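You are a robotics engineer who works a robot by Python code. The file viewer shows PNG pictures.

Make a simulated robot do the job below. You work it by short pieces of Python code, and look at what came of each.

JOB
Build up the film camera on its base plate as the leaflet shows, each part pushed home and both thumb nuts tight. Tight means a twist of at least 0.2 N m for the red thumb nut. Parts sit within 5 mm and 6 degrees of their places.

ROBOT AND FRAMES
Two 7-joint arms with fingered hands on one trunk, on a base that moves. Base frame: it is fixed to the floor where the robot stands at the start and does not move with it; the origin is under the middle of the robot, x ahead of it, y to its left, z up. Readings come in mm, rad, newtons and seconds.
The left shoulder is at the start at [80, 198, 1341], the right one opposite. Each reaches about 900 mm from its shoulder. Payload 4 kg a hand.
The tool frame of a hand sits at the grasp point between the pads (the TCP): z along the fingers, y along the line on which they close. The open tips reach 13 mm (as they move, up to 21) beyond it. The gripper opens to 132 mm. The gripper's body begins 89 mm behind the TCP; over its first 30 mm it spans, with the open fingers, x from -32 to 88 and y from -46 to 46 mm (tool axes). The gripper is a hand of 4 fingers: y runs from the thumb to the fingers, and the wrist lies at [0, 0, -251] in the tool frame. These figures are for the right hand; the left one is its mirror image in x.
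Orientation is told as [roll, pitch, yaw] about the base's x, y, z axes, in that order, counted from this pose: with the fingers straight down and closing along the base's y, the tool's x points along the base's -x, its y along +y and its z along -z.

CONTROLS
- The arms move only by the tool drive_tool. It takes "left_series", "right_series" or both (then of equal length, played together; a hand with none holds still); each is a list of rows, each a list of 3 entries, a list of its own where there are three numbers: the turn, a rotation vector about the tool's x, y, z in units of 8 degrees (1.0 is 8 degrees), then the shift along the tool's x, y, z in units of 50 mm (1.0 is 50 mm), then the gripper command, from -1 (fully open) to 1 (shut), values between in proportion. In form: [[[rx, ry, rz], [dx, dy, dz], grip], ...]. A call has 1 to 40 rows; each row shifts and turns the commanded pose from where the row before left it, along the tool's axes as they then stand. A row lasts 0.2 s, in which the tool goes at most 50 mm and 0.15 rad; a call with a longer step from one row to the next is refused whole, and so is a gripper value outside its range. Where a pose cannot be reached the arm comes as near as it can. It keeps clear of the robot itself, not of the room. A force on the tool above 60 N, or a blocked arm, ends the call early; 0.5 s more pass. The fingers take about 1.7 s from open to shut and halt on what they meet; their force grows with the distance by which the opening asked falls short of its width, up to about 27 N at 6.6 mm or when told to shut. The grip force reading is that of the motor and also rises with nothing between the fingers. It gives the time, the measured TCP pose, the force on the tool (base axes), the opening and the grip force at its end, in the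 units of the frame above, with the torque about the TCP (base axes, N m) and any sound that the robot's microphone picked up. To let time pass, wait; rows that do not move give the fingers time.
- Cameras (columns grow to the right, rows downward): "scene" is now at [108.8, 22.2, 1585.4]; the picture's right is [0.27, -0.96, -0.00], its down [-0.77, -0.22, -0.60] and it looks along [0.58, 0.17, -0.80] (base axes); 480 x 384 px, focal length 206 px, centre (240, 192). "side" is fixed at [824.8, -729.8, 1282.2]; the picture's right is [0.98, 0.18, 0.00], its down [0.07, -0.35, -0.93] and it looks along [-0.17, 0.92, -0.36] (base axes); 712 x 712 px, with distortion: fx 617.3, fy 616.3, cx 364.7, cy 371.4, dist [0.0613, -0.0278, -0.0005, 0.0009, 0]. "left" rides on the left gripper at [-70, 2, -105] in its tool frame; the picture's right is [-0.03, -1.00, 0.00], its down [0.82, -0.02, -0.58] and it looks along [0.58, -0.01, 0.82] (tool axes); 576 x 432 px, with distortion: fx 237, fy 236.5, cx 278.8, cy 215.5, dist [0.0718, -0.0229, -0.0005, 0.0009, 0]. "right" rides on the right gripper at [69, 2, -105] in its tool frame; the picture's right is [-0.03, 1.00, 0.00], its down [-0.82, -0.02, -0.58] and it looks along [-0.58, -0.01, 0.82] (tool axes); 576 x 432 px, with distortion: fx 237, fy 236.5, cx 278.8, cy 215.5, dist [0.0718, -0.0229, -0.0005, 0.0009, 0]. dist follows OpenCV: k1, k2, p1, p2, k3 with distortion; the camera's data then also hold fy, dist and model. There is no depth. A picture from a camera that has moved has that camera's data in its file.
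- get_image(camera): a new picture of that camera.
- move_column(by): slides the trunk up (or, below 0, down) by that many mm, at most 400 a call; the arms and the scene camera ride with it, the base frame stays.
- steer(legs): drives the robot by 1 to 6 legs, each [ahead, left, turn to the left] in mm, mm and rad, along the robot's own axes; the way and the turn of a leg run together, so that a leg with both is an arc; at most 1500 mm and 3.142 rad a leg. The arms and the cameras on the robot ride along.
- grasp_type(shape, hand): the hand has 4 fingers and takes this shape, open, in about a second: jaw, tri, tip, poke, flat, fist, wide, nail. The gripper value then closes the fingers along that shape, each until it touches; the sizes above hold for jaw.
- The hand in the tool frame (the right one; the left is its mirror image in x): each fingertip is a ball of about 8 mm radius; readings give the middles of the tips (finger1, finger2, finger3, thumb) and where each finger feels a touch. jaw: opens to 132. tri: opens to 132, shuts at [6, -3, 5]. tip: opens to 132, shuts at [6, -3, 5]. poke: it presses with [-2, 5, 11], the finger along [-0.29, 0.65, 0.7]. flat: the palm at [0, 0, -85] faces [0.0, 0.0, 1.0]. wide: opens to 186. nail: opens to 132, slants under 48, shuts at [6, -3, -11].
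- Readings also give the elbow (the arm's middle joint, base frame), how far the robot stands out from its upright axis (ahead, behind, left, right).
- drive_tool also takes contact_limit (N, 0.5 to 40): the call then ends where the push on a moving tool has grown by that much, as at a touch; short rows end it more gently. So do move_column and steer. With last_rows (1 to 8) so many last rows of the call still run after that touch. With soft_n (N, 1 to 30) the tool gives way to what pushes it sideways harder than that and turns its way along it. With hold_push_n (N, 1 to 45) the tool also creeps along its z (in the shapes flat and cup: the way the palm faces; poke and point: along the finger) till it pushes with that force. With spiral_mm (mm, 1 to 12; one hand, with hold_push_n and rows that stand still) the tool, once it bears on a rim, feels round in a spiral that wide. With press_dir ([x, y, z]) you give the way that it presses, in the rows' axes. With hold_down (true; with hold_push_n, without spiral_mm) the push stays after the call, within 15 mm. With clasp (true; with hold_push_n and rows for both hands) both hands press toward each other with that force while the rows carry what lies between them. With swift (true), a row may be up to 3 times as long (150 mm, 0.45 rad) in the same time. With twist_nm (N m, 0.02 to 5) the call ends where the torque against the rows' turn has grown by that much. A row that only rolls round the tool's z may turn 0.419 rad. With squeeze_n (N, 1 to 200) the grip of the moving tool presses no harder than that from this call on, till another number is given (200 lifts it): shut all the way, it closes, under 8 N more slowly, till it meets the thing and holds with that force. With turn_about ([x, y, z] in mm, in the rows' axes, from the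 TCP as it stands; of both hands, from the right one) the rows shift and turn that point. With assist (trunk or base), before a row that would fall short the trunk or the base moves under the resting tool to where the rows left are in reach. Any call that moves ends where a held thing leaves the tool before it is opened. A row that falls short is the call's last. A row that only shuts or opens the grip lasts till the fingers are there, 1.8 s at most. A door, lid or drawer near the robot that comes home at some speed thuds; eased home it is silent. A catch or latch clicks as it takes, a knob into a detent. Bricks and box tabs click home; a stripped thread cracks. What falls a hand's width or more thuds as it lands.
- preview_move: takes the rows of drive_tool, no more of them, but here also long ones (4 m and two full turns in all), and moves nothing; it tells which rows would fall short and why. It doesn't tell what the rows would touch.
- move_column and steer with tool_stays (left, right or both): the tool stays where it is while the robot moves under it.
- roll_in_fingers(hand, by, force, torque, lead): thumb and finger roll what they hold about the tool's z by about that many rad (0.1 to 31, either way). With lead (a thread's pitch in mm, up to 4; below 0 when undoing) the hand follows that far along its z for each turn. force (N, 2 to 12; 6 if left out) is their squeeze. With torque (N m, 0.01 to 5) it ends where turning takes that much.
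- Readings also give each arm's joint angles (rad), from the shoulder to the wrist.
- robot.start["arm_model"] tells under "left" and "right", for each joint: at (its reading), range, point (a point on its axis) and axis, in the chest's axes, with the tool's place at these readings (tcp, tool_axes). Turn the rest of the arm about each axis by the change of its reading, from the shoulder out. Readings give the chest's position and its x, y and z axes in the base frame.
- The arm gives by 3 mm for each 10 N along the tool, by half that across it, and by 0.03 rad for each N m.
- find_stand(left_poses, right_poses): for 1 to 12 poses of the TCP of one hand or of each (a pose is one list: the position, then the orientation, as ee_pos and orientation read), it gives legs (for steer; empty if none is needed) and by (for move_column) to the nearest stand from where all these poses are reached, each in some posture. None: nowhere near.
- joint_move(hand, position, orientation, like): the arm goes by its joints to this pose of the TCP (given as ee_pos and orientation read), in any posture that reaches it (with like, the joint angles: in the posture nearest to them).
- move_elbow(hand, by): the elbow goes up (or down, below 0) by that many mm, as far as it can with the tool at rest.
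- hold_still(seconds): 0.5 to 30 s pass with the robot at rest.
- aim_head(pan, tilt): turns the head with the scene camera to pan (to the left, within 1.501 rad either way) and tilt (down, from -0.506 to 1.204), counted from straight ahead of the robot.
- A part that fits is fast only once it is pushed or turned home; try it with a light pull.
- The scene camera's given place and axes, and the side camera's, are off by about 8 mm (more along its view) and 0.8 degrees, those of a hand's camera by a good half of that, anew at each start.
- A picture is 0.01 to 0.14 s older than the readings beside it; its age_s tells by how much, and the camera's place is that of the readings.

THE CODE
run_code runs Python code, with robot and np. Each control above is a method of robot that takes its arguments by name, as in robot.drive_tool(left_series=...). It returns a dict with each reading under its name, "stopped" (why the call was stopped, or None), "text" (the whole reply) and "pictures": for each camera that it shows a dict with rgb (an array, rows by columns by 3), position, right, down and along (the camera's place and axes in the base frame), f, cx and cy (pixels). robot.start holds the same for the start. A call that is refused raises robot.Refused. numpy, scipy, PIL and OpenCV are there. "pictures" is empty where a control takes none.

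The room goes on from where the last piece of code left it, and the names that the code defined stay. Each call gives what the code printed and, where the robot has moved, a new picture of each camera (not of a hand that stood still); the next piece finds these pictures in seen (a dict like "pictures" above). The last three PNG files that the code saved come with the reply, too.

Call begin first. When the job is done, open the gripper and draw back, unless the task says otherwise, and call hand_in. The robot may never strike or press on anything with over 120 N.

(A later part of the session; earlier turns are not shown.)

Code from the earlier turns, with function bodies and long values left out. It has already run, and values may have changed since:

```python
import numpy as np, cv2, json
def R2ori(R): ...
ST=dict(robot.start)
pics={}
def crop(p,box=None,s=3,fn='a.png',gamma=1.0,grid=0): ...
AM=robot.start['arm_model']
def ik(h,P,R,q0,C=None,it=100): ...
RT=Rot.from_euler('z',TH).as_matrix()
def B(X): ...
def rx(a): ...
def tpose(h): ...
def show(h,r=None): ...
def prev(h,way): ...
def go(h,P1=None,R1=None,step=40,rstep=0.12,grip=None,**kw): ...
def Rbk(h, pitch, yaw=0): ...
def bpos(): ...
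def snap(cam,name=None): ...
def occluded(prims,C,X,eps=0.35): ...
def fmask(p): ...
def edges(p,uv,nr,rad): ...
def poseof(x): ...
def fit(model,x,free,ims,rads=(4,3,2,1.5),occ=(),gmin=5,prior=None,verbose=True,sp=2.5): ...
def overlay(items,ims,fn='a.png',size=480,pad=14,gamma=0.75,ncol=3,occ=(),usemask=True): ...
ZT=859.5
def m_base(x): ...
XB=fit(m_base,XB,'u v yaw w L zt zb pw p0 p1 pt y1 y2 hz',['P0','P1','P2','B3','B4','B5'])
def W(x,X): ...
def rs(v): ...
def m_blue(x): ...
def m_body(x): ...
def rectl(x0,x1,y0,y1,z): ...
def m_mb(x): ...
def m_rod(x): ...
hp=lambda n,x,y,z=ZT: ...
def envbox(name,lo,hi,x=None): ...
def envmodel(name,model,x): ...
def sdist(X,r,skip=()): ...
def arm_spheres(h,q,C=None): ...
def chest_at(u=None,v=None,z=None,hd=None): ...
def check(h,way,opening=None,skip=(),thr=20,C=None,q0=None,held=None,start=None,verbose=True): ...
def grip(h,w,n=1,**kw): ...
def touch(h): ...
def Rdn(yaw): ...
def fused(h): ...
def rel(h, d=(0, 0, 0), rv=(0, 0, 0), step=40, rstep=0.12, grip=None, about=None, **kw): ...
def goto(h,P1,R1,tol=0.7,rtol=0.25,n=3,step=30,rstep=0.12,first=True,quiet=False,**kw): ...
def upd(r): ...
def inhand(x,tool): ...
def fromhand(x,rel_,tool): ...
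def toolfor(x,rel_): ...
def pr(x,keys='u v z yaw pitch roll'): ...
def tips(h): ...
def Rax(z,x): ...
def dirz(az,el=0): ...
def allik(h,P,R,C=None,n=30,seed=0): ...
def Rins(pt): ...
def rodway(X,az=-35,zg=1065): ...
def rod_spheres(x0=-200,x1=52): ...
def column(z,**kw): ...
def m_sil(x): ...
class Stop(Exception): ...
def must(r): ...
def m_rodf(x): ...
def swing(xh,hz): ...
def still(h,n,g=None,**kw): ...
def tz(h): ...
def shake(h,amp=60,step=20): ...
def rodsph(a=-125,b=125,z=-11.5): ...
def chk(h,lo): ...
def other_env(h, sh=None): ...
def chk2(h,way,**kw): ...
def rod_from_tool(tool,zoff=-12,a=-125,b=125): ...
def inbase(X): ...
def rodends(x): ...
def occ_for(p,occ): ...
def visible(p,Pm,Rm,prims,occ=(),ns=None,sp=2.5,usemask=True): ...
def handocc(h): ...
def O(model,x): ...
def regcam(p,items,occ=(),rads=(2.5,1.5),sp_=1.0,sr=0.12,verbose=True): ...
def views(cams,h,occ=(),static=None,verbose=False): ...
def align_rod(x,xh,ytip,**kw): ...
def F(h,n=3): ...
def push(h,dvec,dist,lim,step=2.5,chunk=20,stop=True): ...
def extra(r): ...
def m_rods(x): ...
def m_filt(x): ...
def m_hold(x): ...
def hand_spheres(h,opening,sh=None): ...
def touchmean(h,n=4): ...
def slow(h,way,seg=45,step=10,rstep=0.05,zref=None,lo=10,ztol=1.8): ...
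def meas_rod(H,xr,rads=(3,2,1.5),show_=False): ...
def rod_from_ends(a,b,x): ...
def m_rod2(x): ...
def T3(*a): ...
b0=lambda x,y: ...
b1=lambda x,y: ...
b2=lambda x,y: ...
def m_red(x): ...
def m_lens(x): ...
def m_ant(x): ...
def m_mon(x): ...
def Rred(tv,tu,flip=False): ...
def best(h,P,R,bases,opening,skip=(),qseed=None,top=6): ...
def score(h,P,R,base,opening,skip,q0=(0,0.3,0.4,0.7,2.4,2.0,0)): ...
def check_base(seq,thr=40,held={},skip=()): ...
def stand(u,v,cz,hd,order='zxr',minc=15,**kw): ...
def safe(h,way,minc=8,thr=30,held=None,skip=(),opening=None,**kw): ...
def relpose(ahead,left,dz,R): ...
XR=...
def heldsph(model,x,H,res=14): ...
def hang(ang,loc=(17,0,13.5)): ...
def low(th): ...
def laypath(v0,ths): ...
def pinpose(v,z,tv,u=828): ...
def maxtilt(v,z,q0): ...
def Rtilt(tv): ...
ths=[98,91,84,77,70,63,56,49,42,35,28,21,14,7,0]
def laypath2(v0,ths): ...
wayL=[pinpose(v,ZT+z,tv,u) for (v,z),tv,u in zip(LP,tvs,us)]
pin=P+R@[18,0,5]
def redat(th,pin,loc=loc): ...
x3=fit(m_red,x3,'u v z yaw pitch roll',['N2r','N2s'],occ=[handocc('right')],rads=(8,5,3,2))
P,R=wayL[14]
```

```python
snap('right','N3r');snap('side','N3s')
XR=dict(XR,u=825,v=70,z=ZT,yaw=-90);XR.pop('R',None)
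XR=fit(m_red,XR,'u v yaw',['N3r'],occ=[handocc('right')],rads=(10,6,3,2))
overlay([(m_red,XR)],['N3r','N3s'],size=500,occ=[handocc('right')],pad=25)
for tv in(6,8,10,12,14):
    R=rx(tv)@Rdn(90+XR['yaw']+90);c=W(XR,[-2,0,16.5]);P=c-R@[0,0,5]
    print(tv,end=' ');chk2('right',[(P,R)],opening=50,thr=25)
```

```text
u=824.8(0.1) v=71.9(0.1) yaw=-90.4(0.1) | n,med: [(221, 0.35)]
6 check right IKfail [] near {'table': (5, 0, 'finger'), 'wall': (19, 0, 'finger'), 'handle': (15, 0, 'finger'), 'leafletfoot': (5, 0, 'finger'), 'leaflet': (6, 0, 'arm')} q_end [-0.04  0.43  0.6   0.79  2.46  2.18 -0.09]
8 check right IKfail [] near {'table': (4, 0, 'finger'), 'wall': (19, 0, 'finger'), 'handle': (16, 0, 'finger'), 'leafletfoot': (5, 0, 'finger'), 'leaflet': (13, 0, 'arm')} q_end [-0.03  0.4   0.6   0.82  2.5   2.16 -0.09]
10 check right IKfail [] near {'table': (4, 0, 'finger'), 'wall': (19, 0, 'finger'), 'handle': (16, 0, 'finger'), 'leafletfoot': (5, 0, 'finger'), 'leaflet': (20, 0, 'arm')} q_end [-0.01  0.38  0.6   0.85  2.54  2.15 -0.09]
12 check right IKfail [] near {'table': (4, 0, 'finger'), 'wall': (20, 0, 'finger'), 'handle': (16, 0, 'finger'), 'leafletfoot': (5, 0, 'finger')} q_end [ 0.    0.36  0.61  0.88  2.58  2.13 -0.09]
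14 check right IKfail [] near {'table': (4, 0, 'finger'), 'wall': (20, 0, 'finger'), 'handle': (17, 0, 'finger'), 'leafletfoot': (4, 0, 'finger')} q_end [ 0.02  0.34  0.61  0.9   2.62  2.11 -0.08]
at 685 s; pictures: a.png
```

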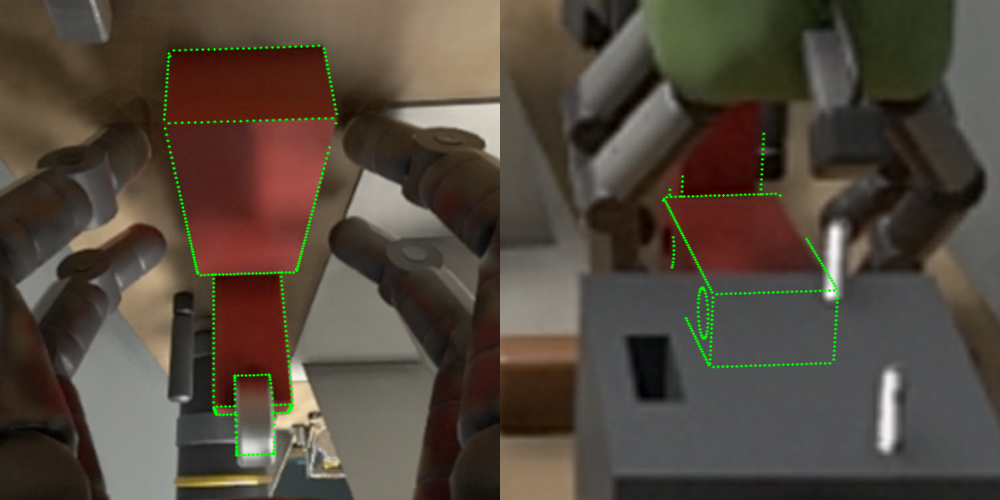

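```python
R=rx(9)@Rdn(90+XR['yaw']+90);c=W(XR,[-1,0,16.0]);P=c-R@[0,0,5]
must(rel('right',[0,0,4],quiet=True))
must(go('right',P+[0,0,5],R,step=10,rstep=0.06,contact_limit=8))
goto('right',P,R,step=3,contact_limit=6)
grip('right',48,n=2,quiet=True);grip('right',None,n=1,squeeze_n=24);print(touchmean('right'));tips('right');print(F('right'))
snap('right','N4r');x=fit(m_red,XR,'u v z yaw pitch roll',['N4r'],occ=[handocc('right')],prior=dict(z=1,pitch=1,roll=1))
Pm,Rm=poseof(x);Pt,Rt=pics['N4r']['tool'];print((np.array(ST['right_fingertips'])@Rt.T+Pt-Pm)@Rm)
```

```text
right T-pos [825.05  72.05 887.  ] ori [ 0.11 -9.28 89.55] F [-0.37 -0.21  0.1 ] M [ 0.03 -0.04  0.  ] open 55.7 gf 0.1 q [-0.02  0.38  0.62  0.85  2.51  2.18 -0.1 ] 
right at [824.94  71.95 880.04] err [-0.17  0.18  0.4 ] [-0.08 -0.01  0.04] F [ 0.59 -0.48 -0.1 ] q [-0.02  0.38  0.61  0.84  2.52  2.16 -0.09] chestz 1302.8
right T-pos [825.91  71.8  880.3 ] ori [ 0.06 -9.   89.55] F [ 0.34 -0.62 -0.4 ] M [-0.1  -0.02 -0.02] open 34.1 gf 23.9 q [-0.02  0.38  0.61  0.84  2.52  2.16 -0.09] 
[[ 18.    21.05   5.12]
 [-18.07  20.85   5.  ]
 [-17.77 -19.08   4.35]
 [ 18.07 -19.28   4.82]]
tips [[17.7, 25.8, 4.8], [-17.6, 25.9, 4.3], [-17.9, -24.1, 4.3], [18.1, -23.4, 4.8]] touch [[17.7, 20.9, 5.6], [-18.3, 20.3, 4.7], [-17.9, -19.2, 4.7], [18.3, -19.2, 4.6]]
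[-0.19 -0.11  0.06]
u=825.2(0.2) v=71.6(0.3) z=861.4(0.3) yaw=-90.9(0.2) pitch=-0.2(0.3) roll=0.5(0.3) | n,med: [(166, 0.28)]
[[ 15.86 -24.59  11.86]
 [-18.9  -24.97  18.03]
 [-19.67  25.02  17.6 ]
 [ 15.78  24.6   11.33]]
at 695 s; pictures: scene, right, side
```

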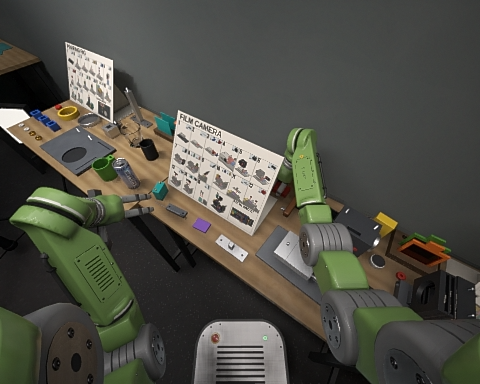

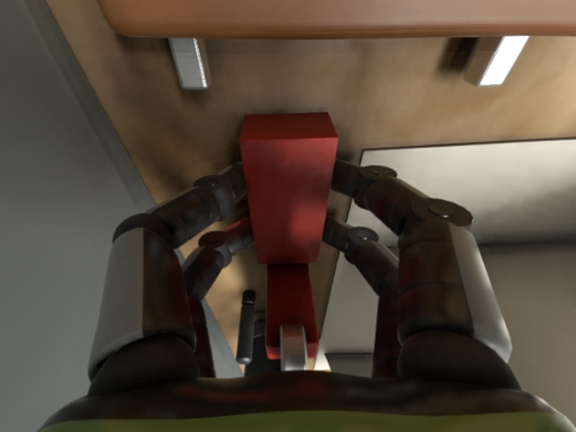

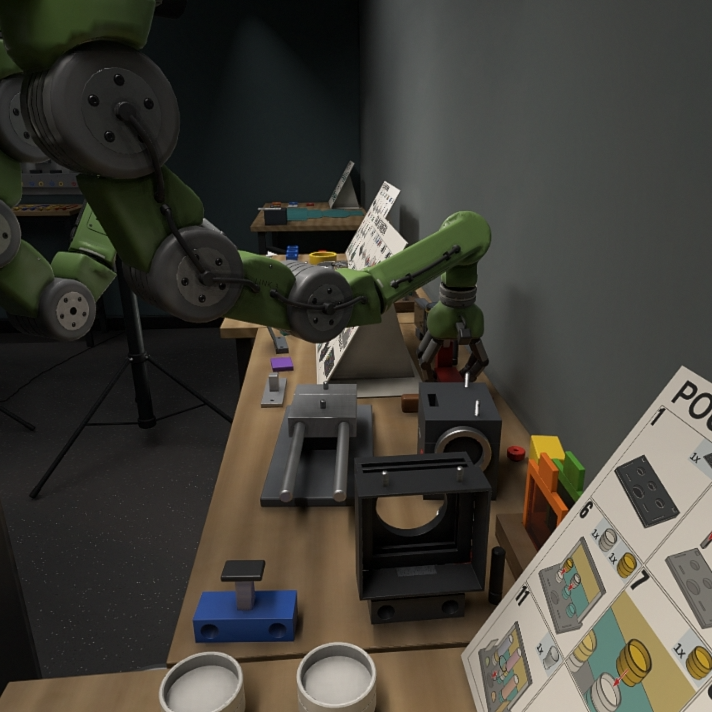

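```python
HR=inhand(dict(x,z=ZT),pics['N4r']['tool']);hs=heldsph(m_red,XR,HR)
P,R=tpose('right')
way=[(P+[0,-3,20],R),(P+[0,-15,50],R),(P+[-5,-90,75],R),(P+[-10,-150,150],R)]
chk2('right',way,held=hs,thr=25)
slow('right',way[:1],step=5);print(F('right'));snap('right','N5r')
x5=fromhand(XR,HR,pics['N5r']['tool']);x5=fit(m_red,x5,'u v z yaw pitch roll',['N5r'],occ=[handocc('right')]);print(inhand(x5,pics['N5r']['tool'])[0],HR[0])
```

```text
check right IKfail [] near {'table': (19, 0, 'held'), 'wall': (23, 0, 'finger'), 'handle': (7, 0, 'held'), 'leaflet': (20, 0, 'arm')} q_end [ 0.25 -0.02  1.48  0.65  2.05  2.82 -0.81]
wp [825.94  68.89 900.4 ] n=4 open 34.1 gf 24.2 touch z [4.4, 4.7, 4.0, 4.4]
[-0.11 -0.16 -2.55]
u=824.3(0.2) v=67.3(0.3) z=881.0(0.3) yaw=-91.1(0.2) pitch=-0.2(0.3) roll=0.6(0.3) | n,med: [(165, 0.27)]
[ 4.06  0.85 18.96] [ 4.45  0.94 20.68]
at 697 s; pictures: scene, right, side
```

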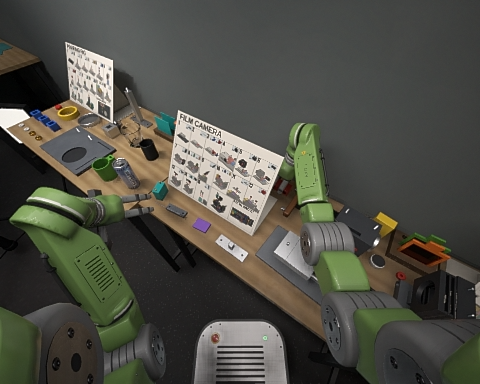

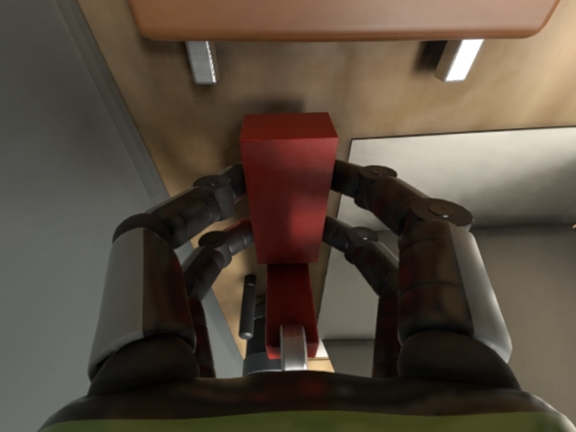

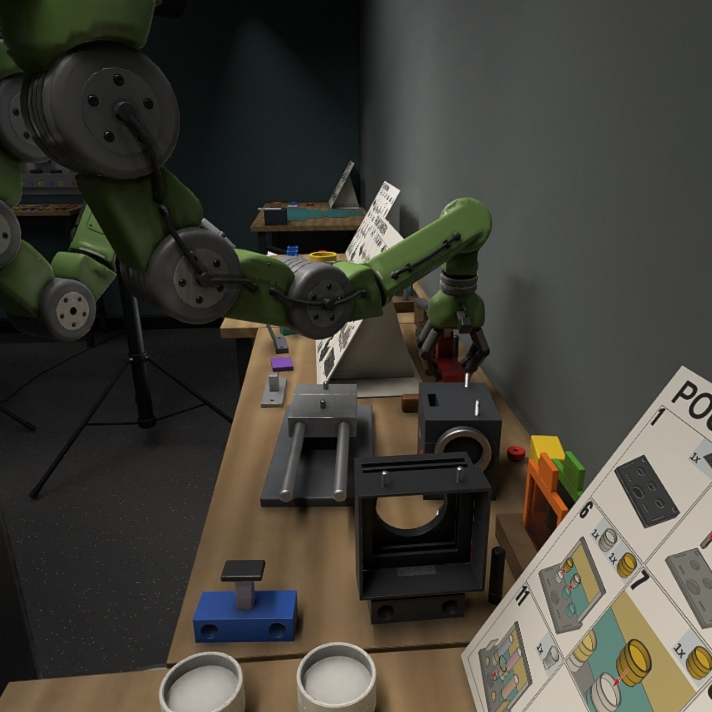

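```python
P,R=tpose('right')
way=[(P+[0,-8,30],R),(P+[-3,-85,60],R)]
chk2('right',way,held=hs,thr=30)
slow('right',way,zref=4.6)
b,h0=bpos();print(b,h0)
check_base([(216,-161,1410,35),(20,-150,1410,35),(20,-150,1410,0)],held={'right':hs})
```

```text
check right IKfail [] near {'wall': (24, 0, 'finger'), 'handle': (16, 0, 'held'), 'leaflet': (26, 0, 'arm')} q_end [ 0.13  0.12  1.04  0.88  2.25  2.58 -0.5 ]
wp [824.93  59.61 930.8 ] n=4 open 34.1 gf 23.4 touch z [5.5, 4.9, 4.0, 4.8]
wp [821.93 -17.39 960.8 ] n=4 open 34.5 gf 23.4 touch z [4.7, 5.1, 3.8, 5.1]
[ 216.08 -160.77    0.  ] 34.89312972346713
base check {('right', 'wall'): 33, ('right', 'leaflet'): -5}
at 701 s; pictures: scene, right, side
```

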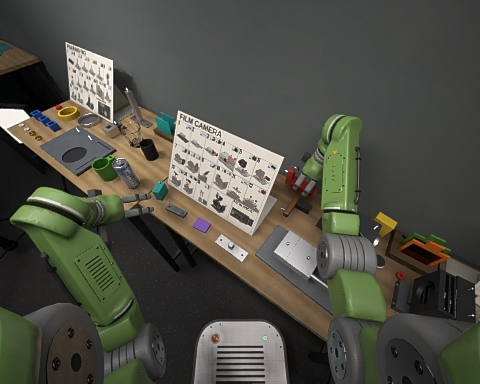

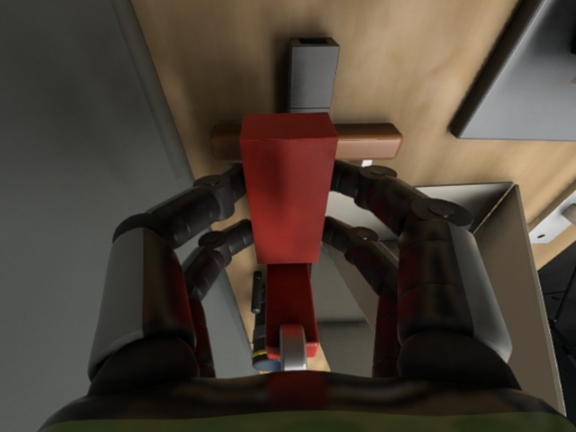

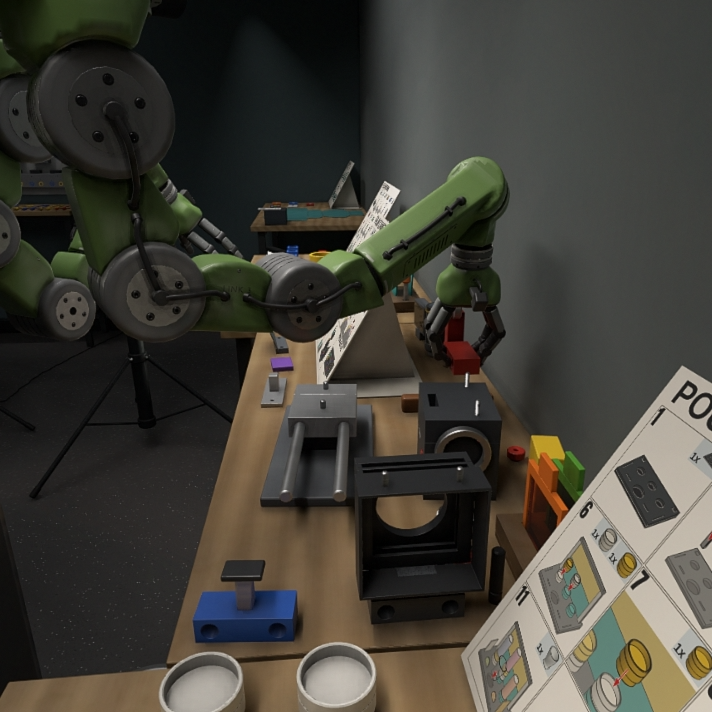

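```python
w=check_base([(216,-161,1410,35),(180,-175,1410,35),(180,-175,1410,25),(20,-150,1410,25)],held={'right':hs})
assert not w or min(w.values())>20
stand(180,-175,1410,25,'zxr',held={'right':hs});print(tz('right'))
stand(20,-150,1410,25,'x',held={'right':hs});print(tz('right'));show('right')
```

```text
base check {('right', 'wall'): 33, ('right', 'leaflet'): 28}
base check {('right', 'wall'): 33, ('right', 'leaflet'): 29}
stand (array([ 178.64, -175.36,    0.  ]), np.float64(24.980959867703888)) 1407.2
n=4 open 34.5 gf 24.1 touch z [5.0, 4.9, 4.0, 4.9]
base check {}
stand (array([  22.97, -145.8 ,    0.  ]), np.float64(24.293410513546903)) 1406.7
n=4 open 34.5 gf 24.0 touch z [5.7, 4.9, 4.3, 5.1]
right T-pos [ 645.11 -116.82 1065.4 ] ori [ 0.34 -8.94 79.3 ] F [-0.4  -1.03 -2.7 ] M [-0.08  0.05 -0.01] open 34.5 gf 24.0 q [ 0.13  0.11  1.08  0.85  2.25  2.57 -0.49]
at 708 s; pictures: scene, right, left, side
```

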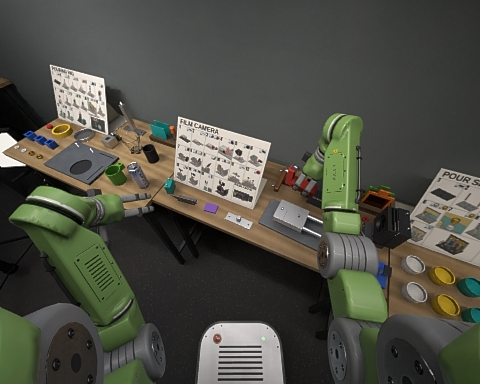

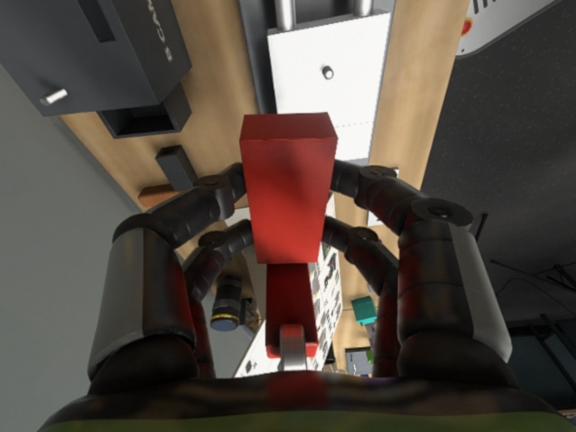

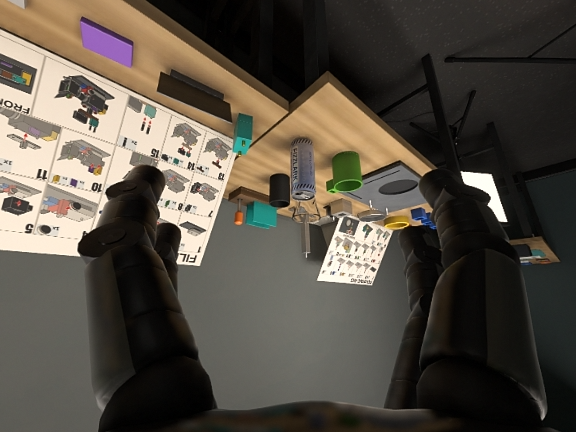

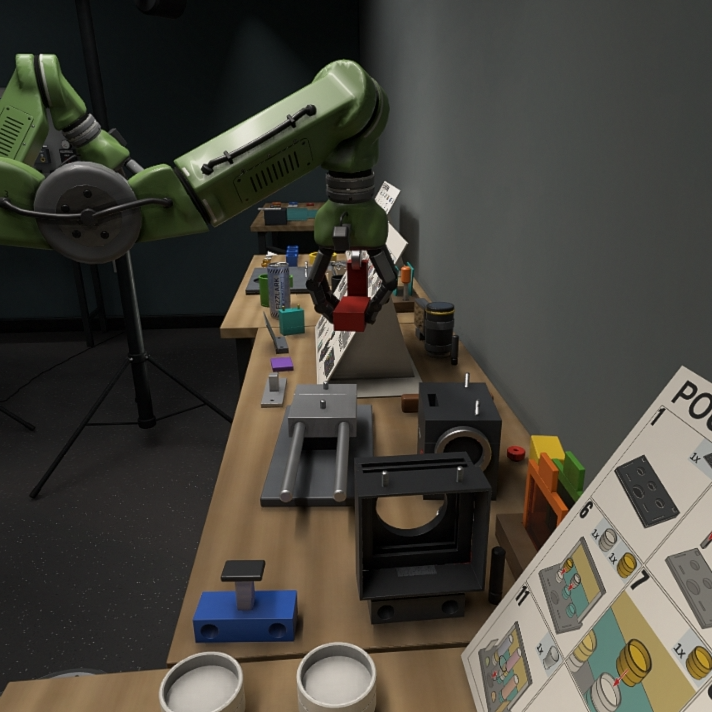

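```python
check_base([(20,-150,1407,0)],held={'right':hs})
b,h0=bpos()
r=upd(robot.steer(legs=[[0,0,float(np.radians(-h0))]],tool_stays='right'));extra(r);print(r['stopped'],bpos());show('right');show('left');print(tz('right'))
p_=W(XB,[8,65,68.8]);XRt=dict(XR,u=p_[0],v=p_[1],z=p_[2],yaw=XB['yaw'],pitch=0,roll=0)
Pt,Rt=toolfor(XRt,HR);print(Pt,np.degrees(R2ori(Rt)))
P,R=tpose('right')
way=[(P+[-10,0,-40],R),(Pt+[0,0,45],Rt),(Pt+[0,0,3],Rt)]
chk2('right',way,held=hs,thr=25);prev('right',way);
```

```text
base check {}
None (array([  21.87, -146.01,    0.  ]), np.float64(0.11459155902616475))
right T-pos [ 640.88 -119.26 1067.7 ] ori [ 0.11 -9.22 78.9 ] F [-0.29  0.08 -2.  ] M [-0.08 -0.02  0.01] open 34.5 gf 24.1 q [-0.34  0.58  0.66  0.69  2.43  2.33 -0.28] 
left T-pos [ 447.36  184.31 1156.3 ] ori [   0.06   35.18 -165.3 ] F [-0.22 -0.77  0.5 ] M [ 0.02  0.   -0.06] open 131.7 gf 0.0 q [ 0.45 -0.61  1.09  2.02  2.32  2.44  0.51] 
n=4 open 34.5 gf 24.1 touch z [5.1, 5.6, 5.3, 5.2]
[ 607.69 -106.62  949.42] [  0.55  -9.25 175.88]
check right IKfail [] near {'base': (3, 2, 'held'), 'rods': (10, 2, 'held')} q_end [-0.41  0.84  0.35  0.28  2.55  1.98 -1.74]
every row is in reach
right fingertips at the last pose, as now bent (base frame): [[635.0, 41.0, 944.0], [601.0, 34.0, 950.0], [590.0, 83.0, 949.0], [625.0, 89.0, 944.0]]
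at 712 s; pictures: scene, right, left, side
```

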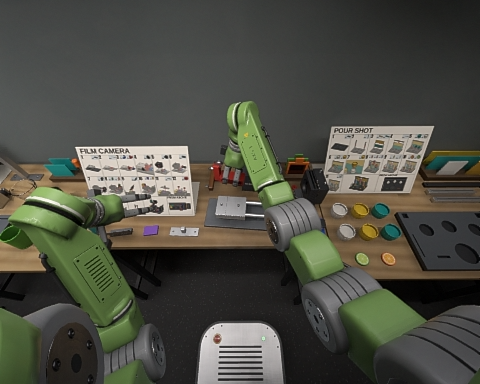

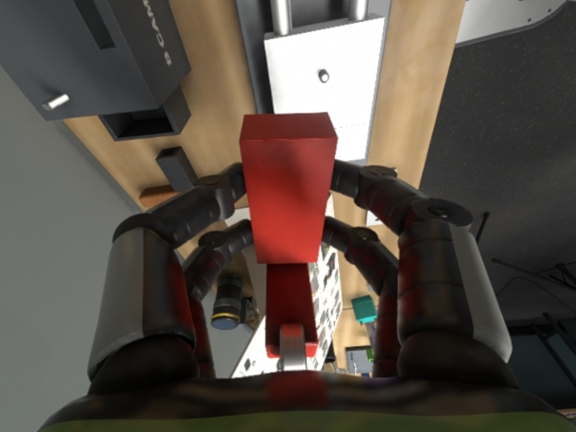

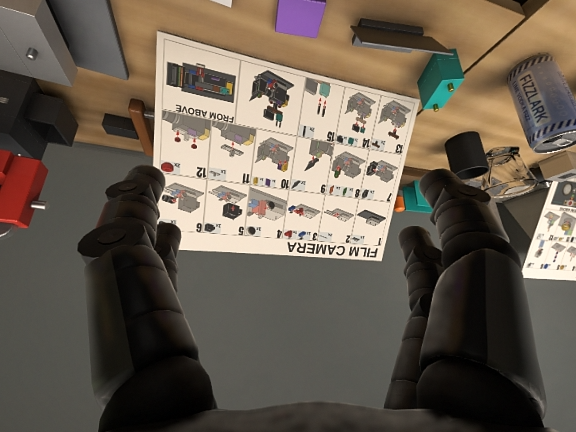

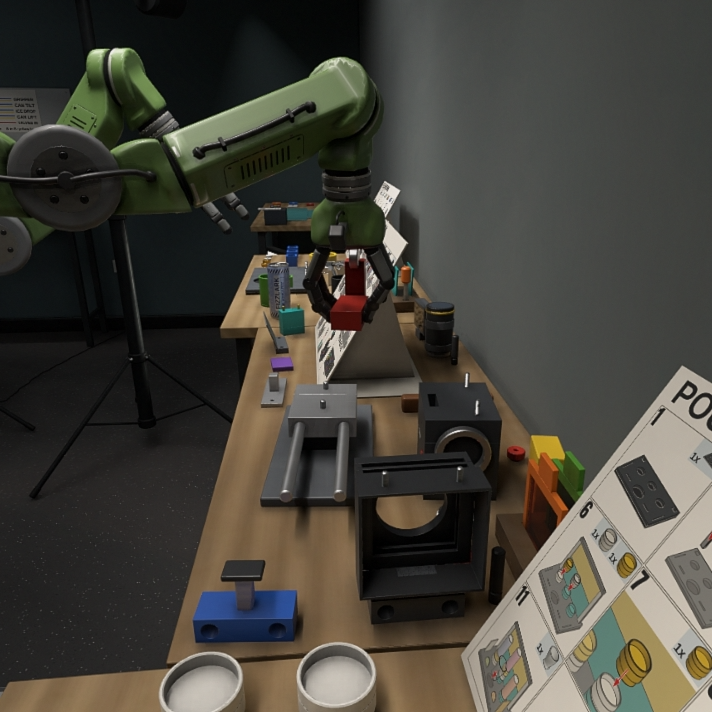

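```python
p_=W(XB,[1.5,65.4,68.8]);XRt.update(u=p_[0],v=p_[1],z=p_[2])
Pt,Rt=toolfor(XRt,HR);P,R=tpose('right')
way=[(P+[-10,0,-40],R),(Pt+[0,0,45],Rt)]
slow('right',way,zref=4.9,step=12,rstep=0.08)
goto('right',Pt+[0,0,18],Rt,step=8)
snap('right','N6r');snap('side','N6s')
x6=fromhand(XR,HR,pics['N6r']['tool']);x6=fit(m_red,x6,'u v z yaw pitch roll',['N6r','N6s'],occ=[handocc('right')])
overlay([(m_red,x6),(m_base,XB)],['N6r','N6s'],size=600,occ=[handocc('right')]);print(inbase(poseof(x6)[0]))
```

```text
wp [ 630.88 -119.26 1027.7 ] n=4 open 34.0 gf 24.2 touch z [5.3, 5.3, 4.7, 5.6]
wp [ 601.24 -105.7   994.42] n=4 open 34.0 gf 24.1 touch z [4.5, 5.1, 5.1, 4.5]
right at [ 600.39 -104.94  967.64] err [ 0.85 -0.76 -0.22] [ 0.04 -0.31 -0.35] F [-0.33  0.3  -2.5 ] q [-0.42  0.76  0.48  0.31  2.5   2.09 -1.79] chestz 1406.9
u=601.3(0.2) v=-106.4(0.2) z=948.1(0.2) yaw=-3.5(0.2) pitch=0.3(0.2) roll=-1.6(0.3) | n,med: [(157, 0.37), (304, 0.34)]
[ 0.53 65.8  88.58]
at 727 s; pictures: scene, right, side, a.png
```

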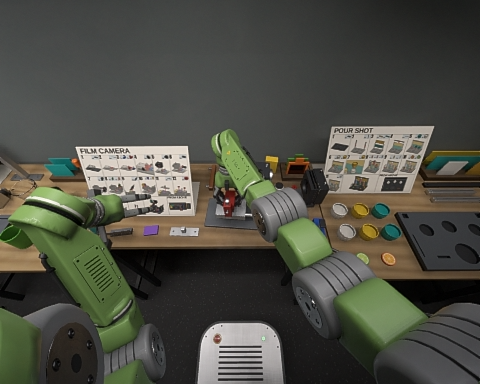

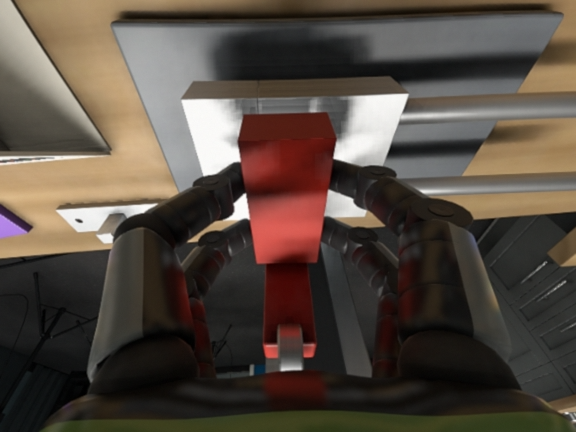

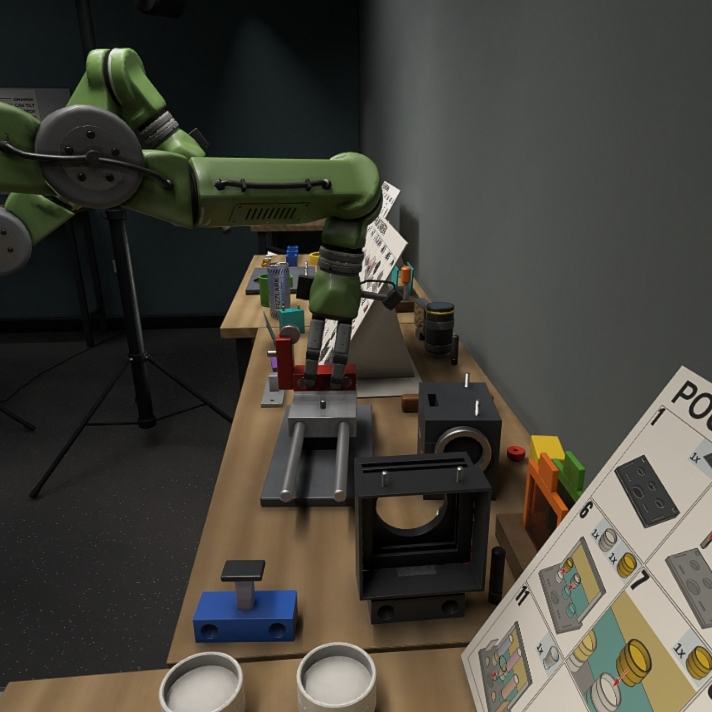

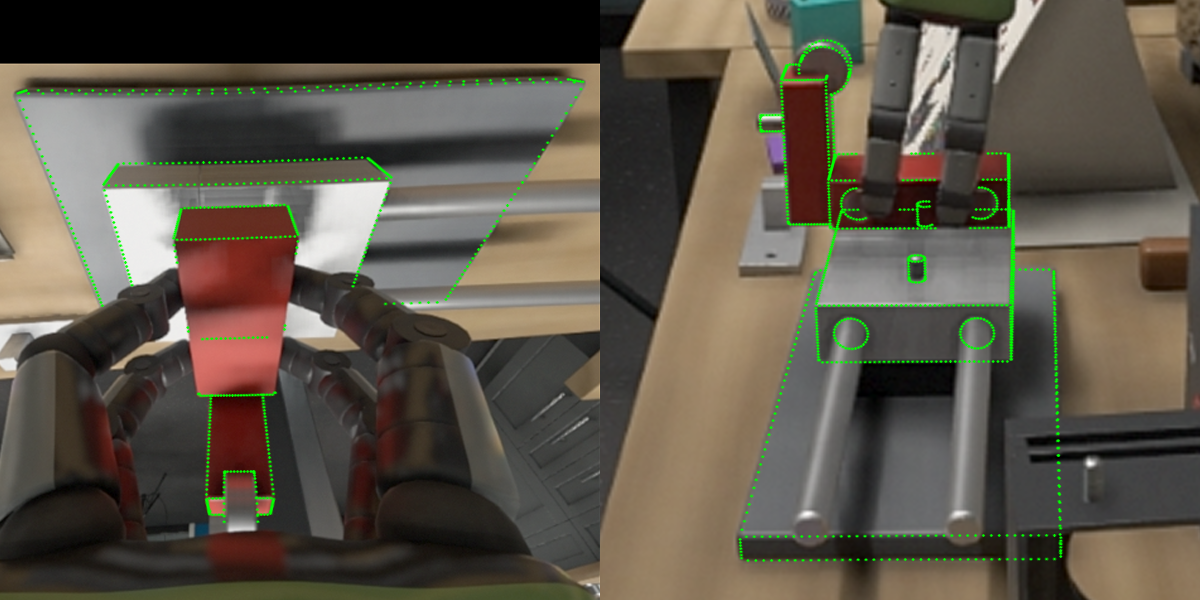

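```python
push('right',[0,0,-1],24,3,step=2,chunk=24)
print(tpose('right')[0])
grip('right',36,n=2,quiet=True);grip('right',52,n=2);print(F('right'))
must(rel('right',[0,0,8],quiet=True))
snap('right','N7r');snap('side','N7s')
XR1=fit(m_red,dict(XRt),'u v yaw',['N7r','N7s'],occ=[handocc('right')]);print(inbase(poseof(XR1)[0]))
```

```text
adv 18.1 F [-0.43 -0.09 -1.86] M [ 0.03 -0.03  0.01] open 33.7 STOP stopped in row 12 (right hand): the force on the tool change
[ 601.33 -105.89  950.2 ]
right T-pos [ 601.18 -106.05  949.4 ] ori [  0.69  -9.22 176.14] F [-0.08 -1.02  0.3 ] M [-0.02  0.01  0.02] open 52.8 gf 0.1 q [-0.42  0.76  0.41  0.33  2.53  2.02 -1.76] 
[ 0.16 -0.06 -0.17]
u=601.3(0.1) v=-105.8(0.1) yaw=-3.4(0.1) | n,med: [(189, 0.6), (304, 0.38)]
[ 0.48 66.39 68.8 ]
at 734 s; pictures: scene, right, side
```

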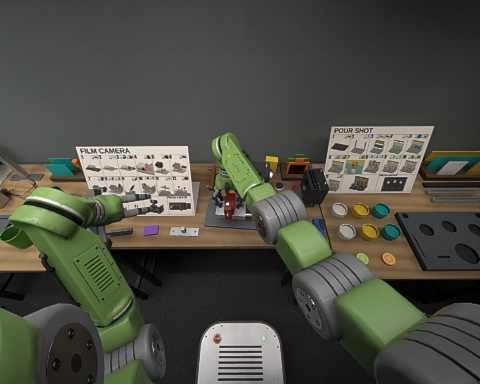

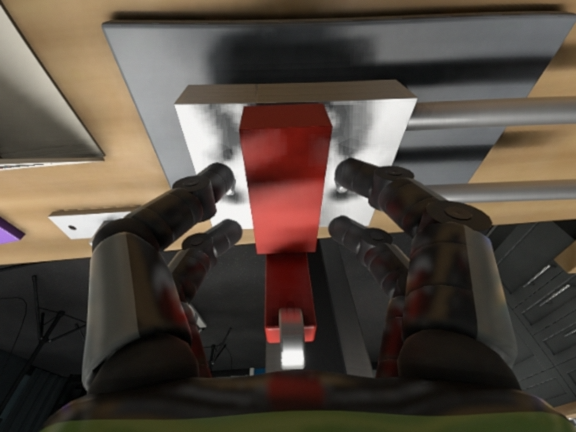

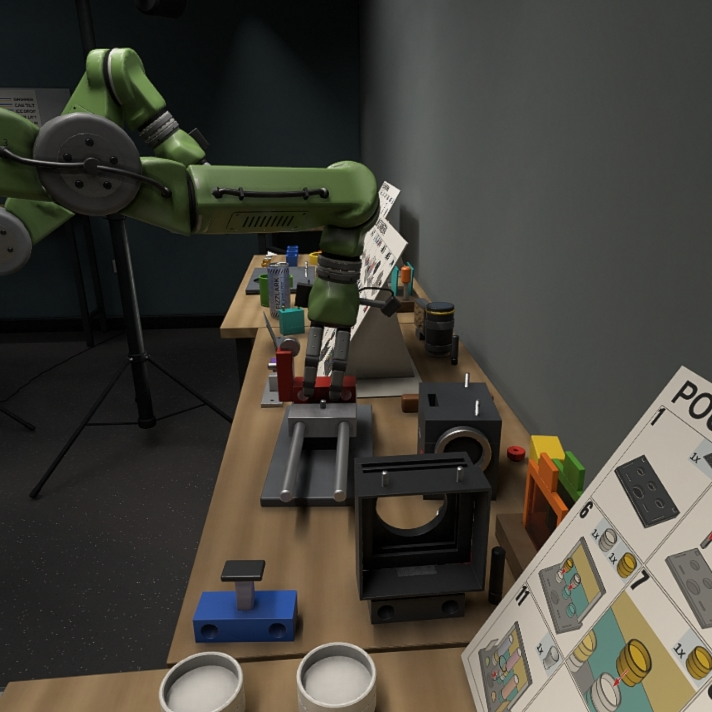

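```python
envmodel('red',m_red,XR1)
Rv=Rdn(180+XB['yaw']);P,R=tpose('right')
Pp=W(XB,[0,-60,54+25+5])
safe('right',[(P+[0,0,95],R),(W(XB,[0,-60,185]),Rv)],minc=3,step=25,quiet=True)
grip('right',34,n=2,quiet=True)
goto('right',Pp,Rv,step=20);tips('right')
push('right',[0,0,-1],26,1.5,step=1.5,chunk=26);P,R=fused('right');print(inbase(P+R@[0,0,5]));tips('right');snap('right','N8r');snap('side','N8s')
crop(pics['N8s'],(270,370,380,480),s=7)
```

```text
check right IKfail [] near {'base': (20, 0, 'finger'), 'red': (10, 0, 'finger')} q_end [-0.23  0.14  1.27  0.42  2.28  2.33 -2.12]
right at [ 590.5  -231.98  943.07] err [0.22 0.18 0.43] [ 0.07 -0.05  0.38] F [-0.41  0.01  0.  ] q [-0.23  0.16  0.96  0.56  2.44  2.07 -1.96] chestz 1406.2
tips [[18.8, 25.1, 5.4], [-18.6, 24.9, 5.3], [-18.0, -25.1, 5.4], [17.4, -24.8, 5.0]] touch None
  adv 12.9 F [ 0.44  0.07 -0.18] M [ 0.05 -0.01 -0.01] open 33.7 STOP stopped in row 12 (right hand): the force on the tool change
[ -0.48 -60.96  66.3 ]
tips [[18.8, 25.1, 5.4], [-18.6, 24.9, 5.3], [-18.0, -25.1, 5.4], [17.4, -24.8, 5.0]] touch None
at 747 s; pictures: scene, right, side, a.png
```

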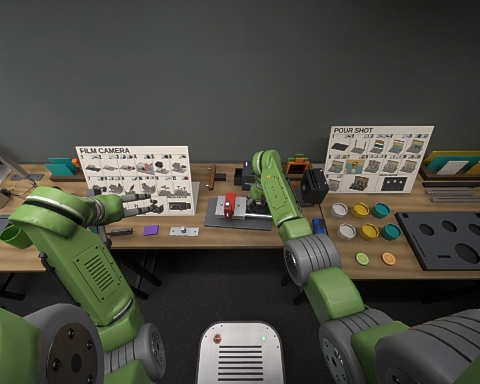

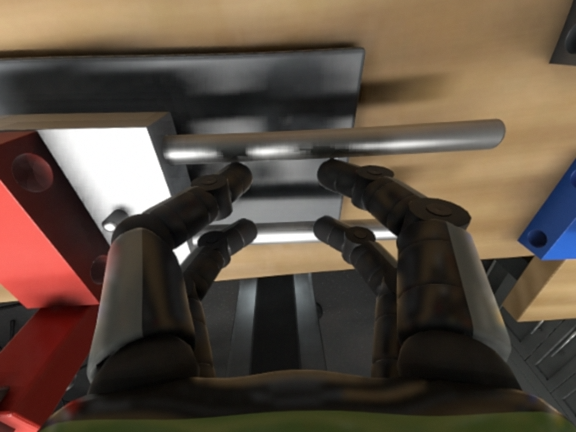

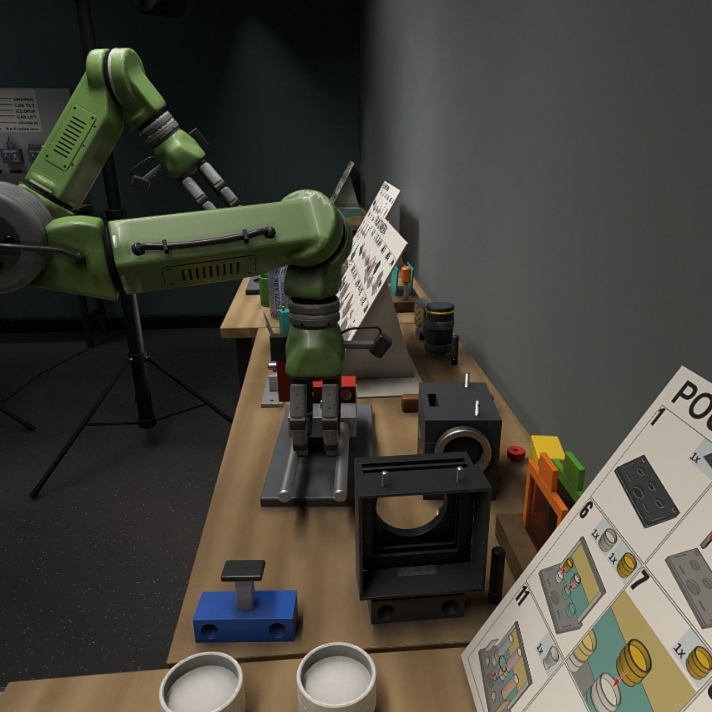

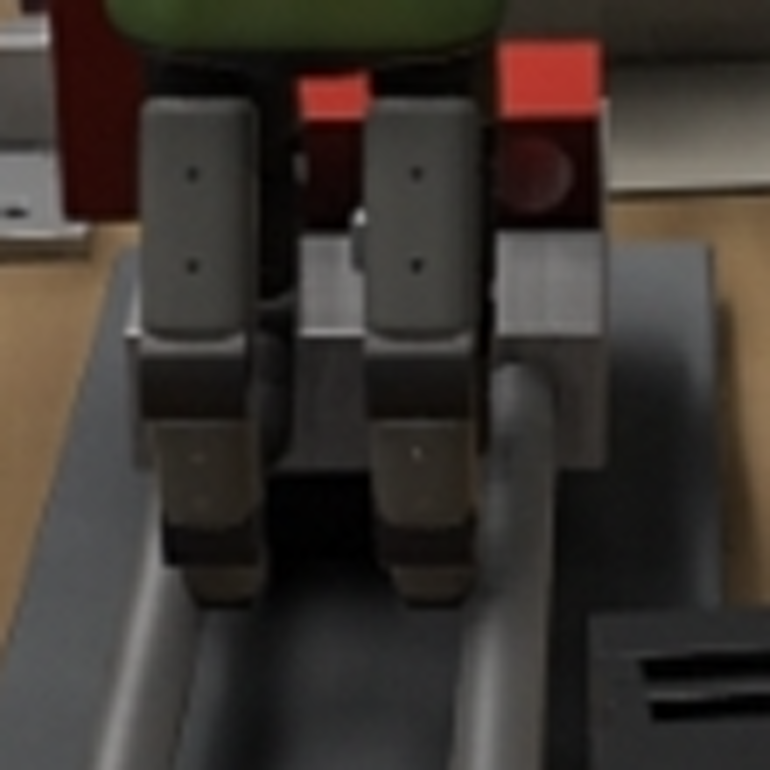

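```python
for i in range(6):
    rel('right',[0,0,-1.5],quiet=True);f=F('right',4);P,R=tpose('right');print(inbase(P+R@[0,0,5]),f,np.array(ST['right_fingertips'])[:,0],ST.get('right_touch'))
    if f[2]>4: break
must(rel('right',[0,0,15],quiet=True))
```

```text
[ -0.31 -61.28  65.9 ] [2.49 0.16 2.16] [ 18.8 -18.6 -18.   17.4] [None, [-23.1, 24.0, 14.8], [-22.8, -23.8, 13.9], None]
[ -1.21 -61.71  64.8 ] [ 2.8  -0.72  2.24] [ 18.8 -18.6 -18.6  19. ] [None, [-24.0, 25.4, 10.9], [-23.3, -24.6, 12.2], [23.7, -26.4, 11.6]]
[ -0.59 -61.12  63.4 ] [0.74 0.35 4.74] [ 18.8 -18.6 -18.2  17.5] [None, [-24.2, 24.9, 10.9], [-23.6, -25.3, 9.9], [23.6, -26.9, 11.5]]
at 753 s; pictures: scene, right, side
```

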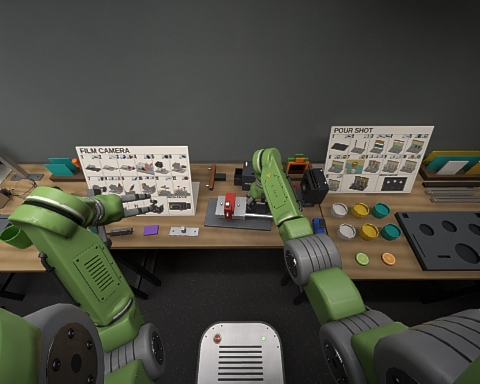

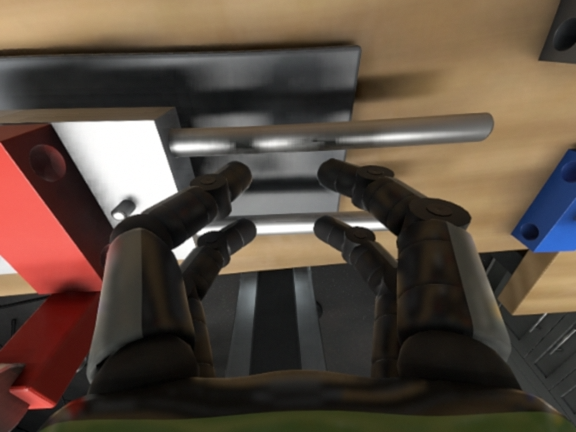

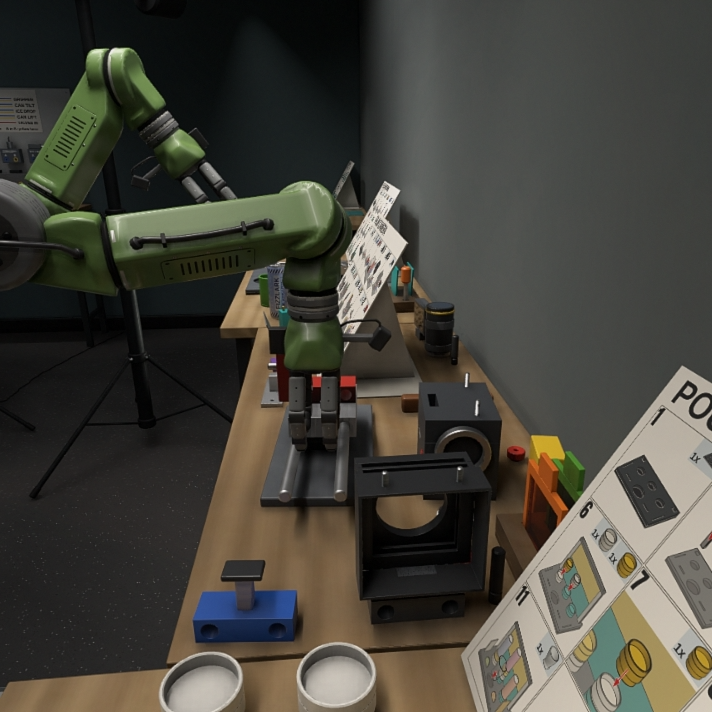

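```python
def redgrasp(x,pitch=78,zc=40):
    Pm,Rm=poseof(x);R=Rm@Rbk('right',pitch,0);return W(x,[-55,0,zc])-R@[0,0,5],R
def onrods(x,y,dz=0,**k):
    p_=W(XB,[0,y,54-13+dz]);return dict(x,u=p_[0],v=p_[1],z=p_[2],yaw=XB['yaw'],pitch=0,roll=0,**k)
P,R=tpose('right')
for pitch in(75,80,85):
    Pg,Rg=redgrasp(XR1,pitch)
    way=[(P+[-40,0,70],R),(Pg-Rg[:,2]*90+[0,-40,20],Rg),(Pg-Rg[:,2]*50,Rg),(Pg,Rg),(Pg+[0,0,25],Rg),redgrasp(onrods(XR1,-200,55),pitch),redgrasp(onrods(XR1,-200),pitch),redgrasp(onrods(XR1,-20),pitch)]
    f,w,qs=chk2('right',way,opening=40,skip=('red',));print(np.array(qs)[[3,6,7]])
prev('right',way);print(np.array(AM['right']['range']).T)
```

```text
check right IKfail [] near {'rods': (14, 7, 'finger'), 'base': (5, 7, 'finger')} q_end [-0.75 -0.34  0.22  1.58  1.57  0.97 -0.35]
[[-0.92 -0.37  0.66  1.18  1.51  1.14 -0.37]
 [ 0.01 -0.73  0.51  1.57  2.08  0.09 -0.53]
 [-0.75 -0.34  0.22  1.58  1.57  0.97 -0.35]]
check right IKfail [] near {'rods': (12, 6, 'finger'), 'base': (4, 7, 'finger')} q_end [-0.77 -0.13 -0.18  1.73  1.4   0.97 -0.2 ]
[[-0.93 -0.33  0.6   1.15  1.37  1.15 -0.24]
 [ 0.01 -0.36 -0.21  1.92  0.93  0.1   0.6 ]
 [-0.77 -0.13 -0.18  1.73  1.4   0.97 -0.2 ]]
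check right IKfail [] near {'rods': (11, 7, 'finger'), 'base': (2, 7, 'finger')} q_end [-0.78 -0.21 -0.    1.54  1.21  1.   -0.03]
[[-0.94 -0.29  0.54  1.1   1.21  1.17 -0.12]
 [ 0.01 -0.39 -0.11  1.78  0.27  0.26  1.18]
 [-0.78 -0.21 -0.    1.54  1.21  1.   -0.03]]
every row is in reach
right fingertips at the last pose, as now bent (base frame): [[577.0, -57.0, 959.0], [574.0, -58.0, 923.0], [565.0, -8.0, 923.0], [567.0, -8.0, 960.0]]
[[-1.87 -1.15 -0.45  0.03 -2.86 -2.86 -3.  ]
 [ 1.87  2.16  1.66  2.57  2.86  2.86  3.  ]]
at 753 s; pictures: scene, side
```

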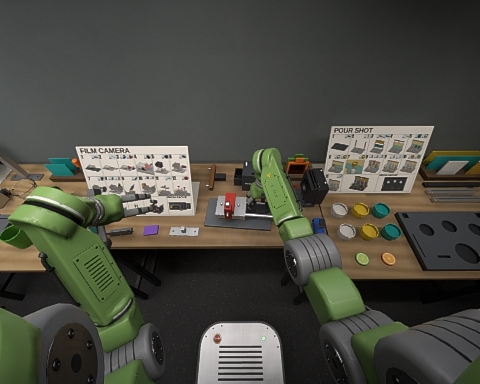

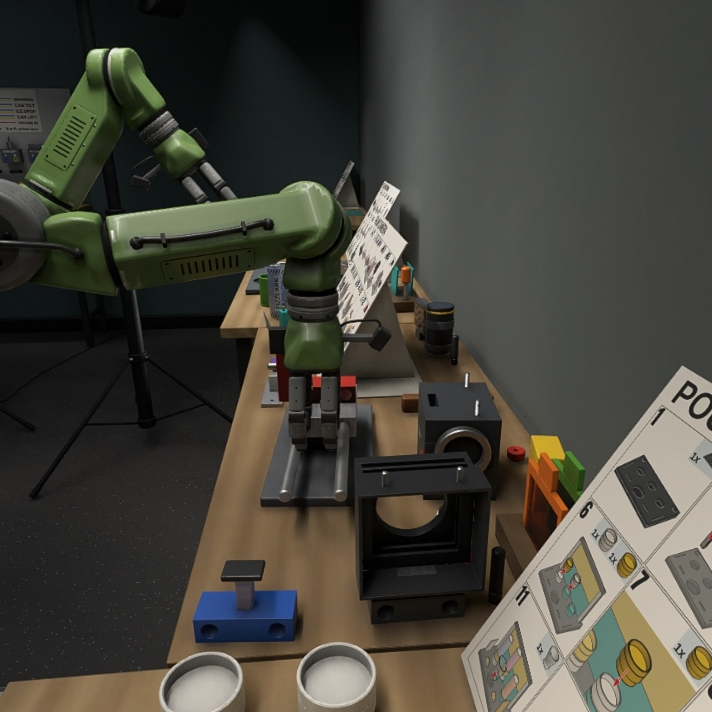

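```python
pitch=78
poses=[redgrasp(XR1,pitch),redgrasp(onrods(XR1,-200),pitch),redgrasp(onrods(XR1,-110),pitch),redgrasp(onrods(XR1,-20),pitch)]
for base in[(22,-146,1406,0),(22,-146,1470,0),(-40,-146,1440,0),(-40,-250,1406,0),(-60,-250,1440,0),(-60,-146,1470,0),(-100,-200,1420,0)]:
    C=chest_at(*base);q=np.array([-0.9,-0.3,0.6,1.15,1.4,1.15,-0.3]);o=[]
    for P_,R_ in poses:
        q,ep,er=ik('right',B(P_),RT@R_,q,C);o.append((round(ep),q.round(2).tolist()))
    print(base);[print('   ',a) for a in o]
```

```text
(22, -146, 1406, 0)
    (0, [-0.92, -0.34, 0.61, 1.17, 1.43, 1.13, -0.3])
    (0, [0.01, -0.6, 0.27, 1.67, 1.32, 0.07, 0.23])
    (0, [-0.45, -0.68, 0.59, 1.4, 1.4, 0.59, -0.0])
    (0, [-0.75, -0.52, 0.62, 1.25, 1.4, 0.94, -0.14])
(22, -146, 1470, 0)
    (0, [-0.92, -0.19, 0.44, 1.0, 1.3, 1.11, -0.06])
    (0, [0.01, -0.38, -0.01, 1.56, 0.27, 0.23, 1.21])
    (0, [-0.45, -0.4, 0.18, 1.4, 1.15, 0.62, 0.26])
    (0, [-0.75, -0.25, 0.21, 1.24, 1.26, 0.94, 0.07])
(-40, -146, 1440, 0)
    (0, [-0.79, -0.11, 0.47, 0.97, 1.38, 0.96, -0.12])
    (0, [0.01, -0.24, -0.03, 1.58, 0.96, 0.09, 0.58])
    (0, [-0.35, -0.33, 0.29, 1.33, 1.34, 0.48, 0.09])
    (0, [-0.62, -0.19, 0.3, 1.18, 1.36, 0.78, -0.02])
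(-40, -250, 1406, 0)
    (0, [-0.95, 0.17, 0.43, 0.76, 1.37, 1.15, -0.19])
    (0, [-0.41, -0.51, 0.58, 1.28, 1.47, 0.55, -0.07])
    (0, [-0.67, -0.33, 0.57, 1.13, 1.43, 0.85, -0.14])
    (0, [-0.84, -0.08, 0.49, 0.92, 1.37, 1.05, -0.15])
(-60, -250, 1440, 0)
    (0, [-0.92, 0.35, 0.26, 0.59, 1.27, 1.1, 0.01])
    (0, [-0.38, -0.36, 0.47, 1.15, 1.28, 0.52, 0.14])
    (0, [-0.63, -0.2, 0.47, 0.98, 1.31, 0.8, 0.04])
    (0, [-0.81, 0.08, 0.37, 0.76, 1.27, 1.0, 0.04])
(-60, -146, 1470, 0)
    (0, [-0.75, 0.04, 0.34, 0.83, 1.28, 0.91, 0.05])
    (0, [0.01, -0.11, -0.1, 1.44, 0.42, 0.18, 1.08])
    (0, [-0.32, -0.11, 0.03, 1.3, 1.15, 0.47, 0.29])
    (0, [-0.58, 0.03, 0.04, 1.14, 1.24, 0.75, 0.14])
(-100, -200, 1420, 0)
    (0, [-0.78, 0.22, 0.36, 0.73, 1.36, 0.94, -0.09])
    (0, [-0.17, -0.3, 0.46, 1.18, 1.43, 0.28, 0.06])
    (0, [-0.44, -0.19, 0.47, 1.05, 1.41, 0.58, -0.01])
    (0, [-0.64, 0.02, 0.4, 0.87, 1.35, 0.81, -0.02])
at 753 s; pictures: none, as the robot has not moved
```

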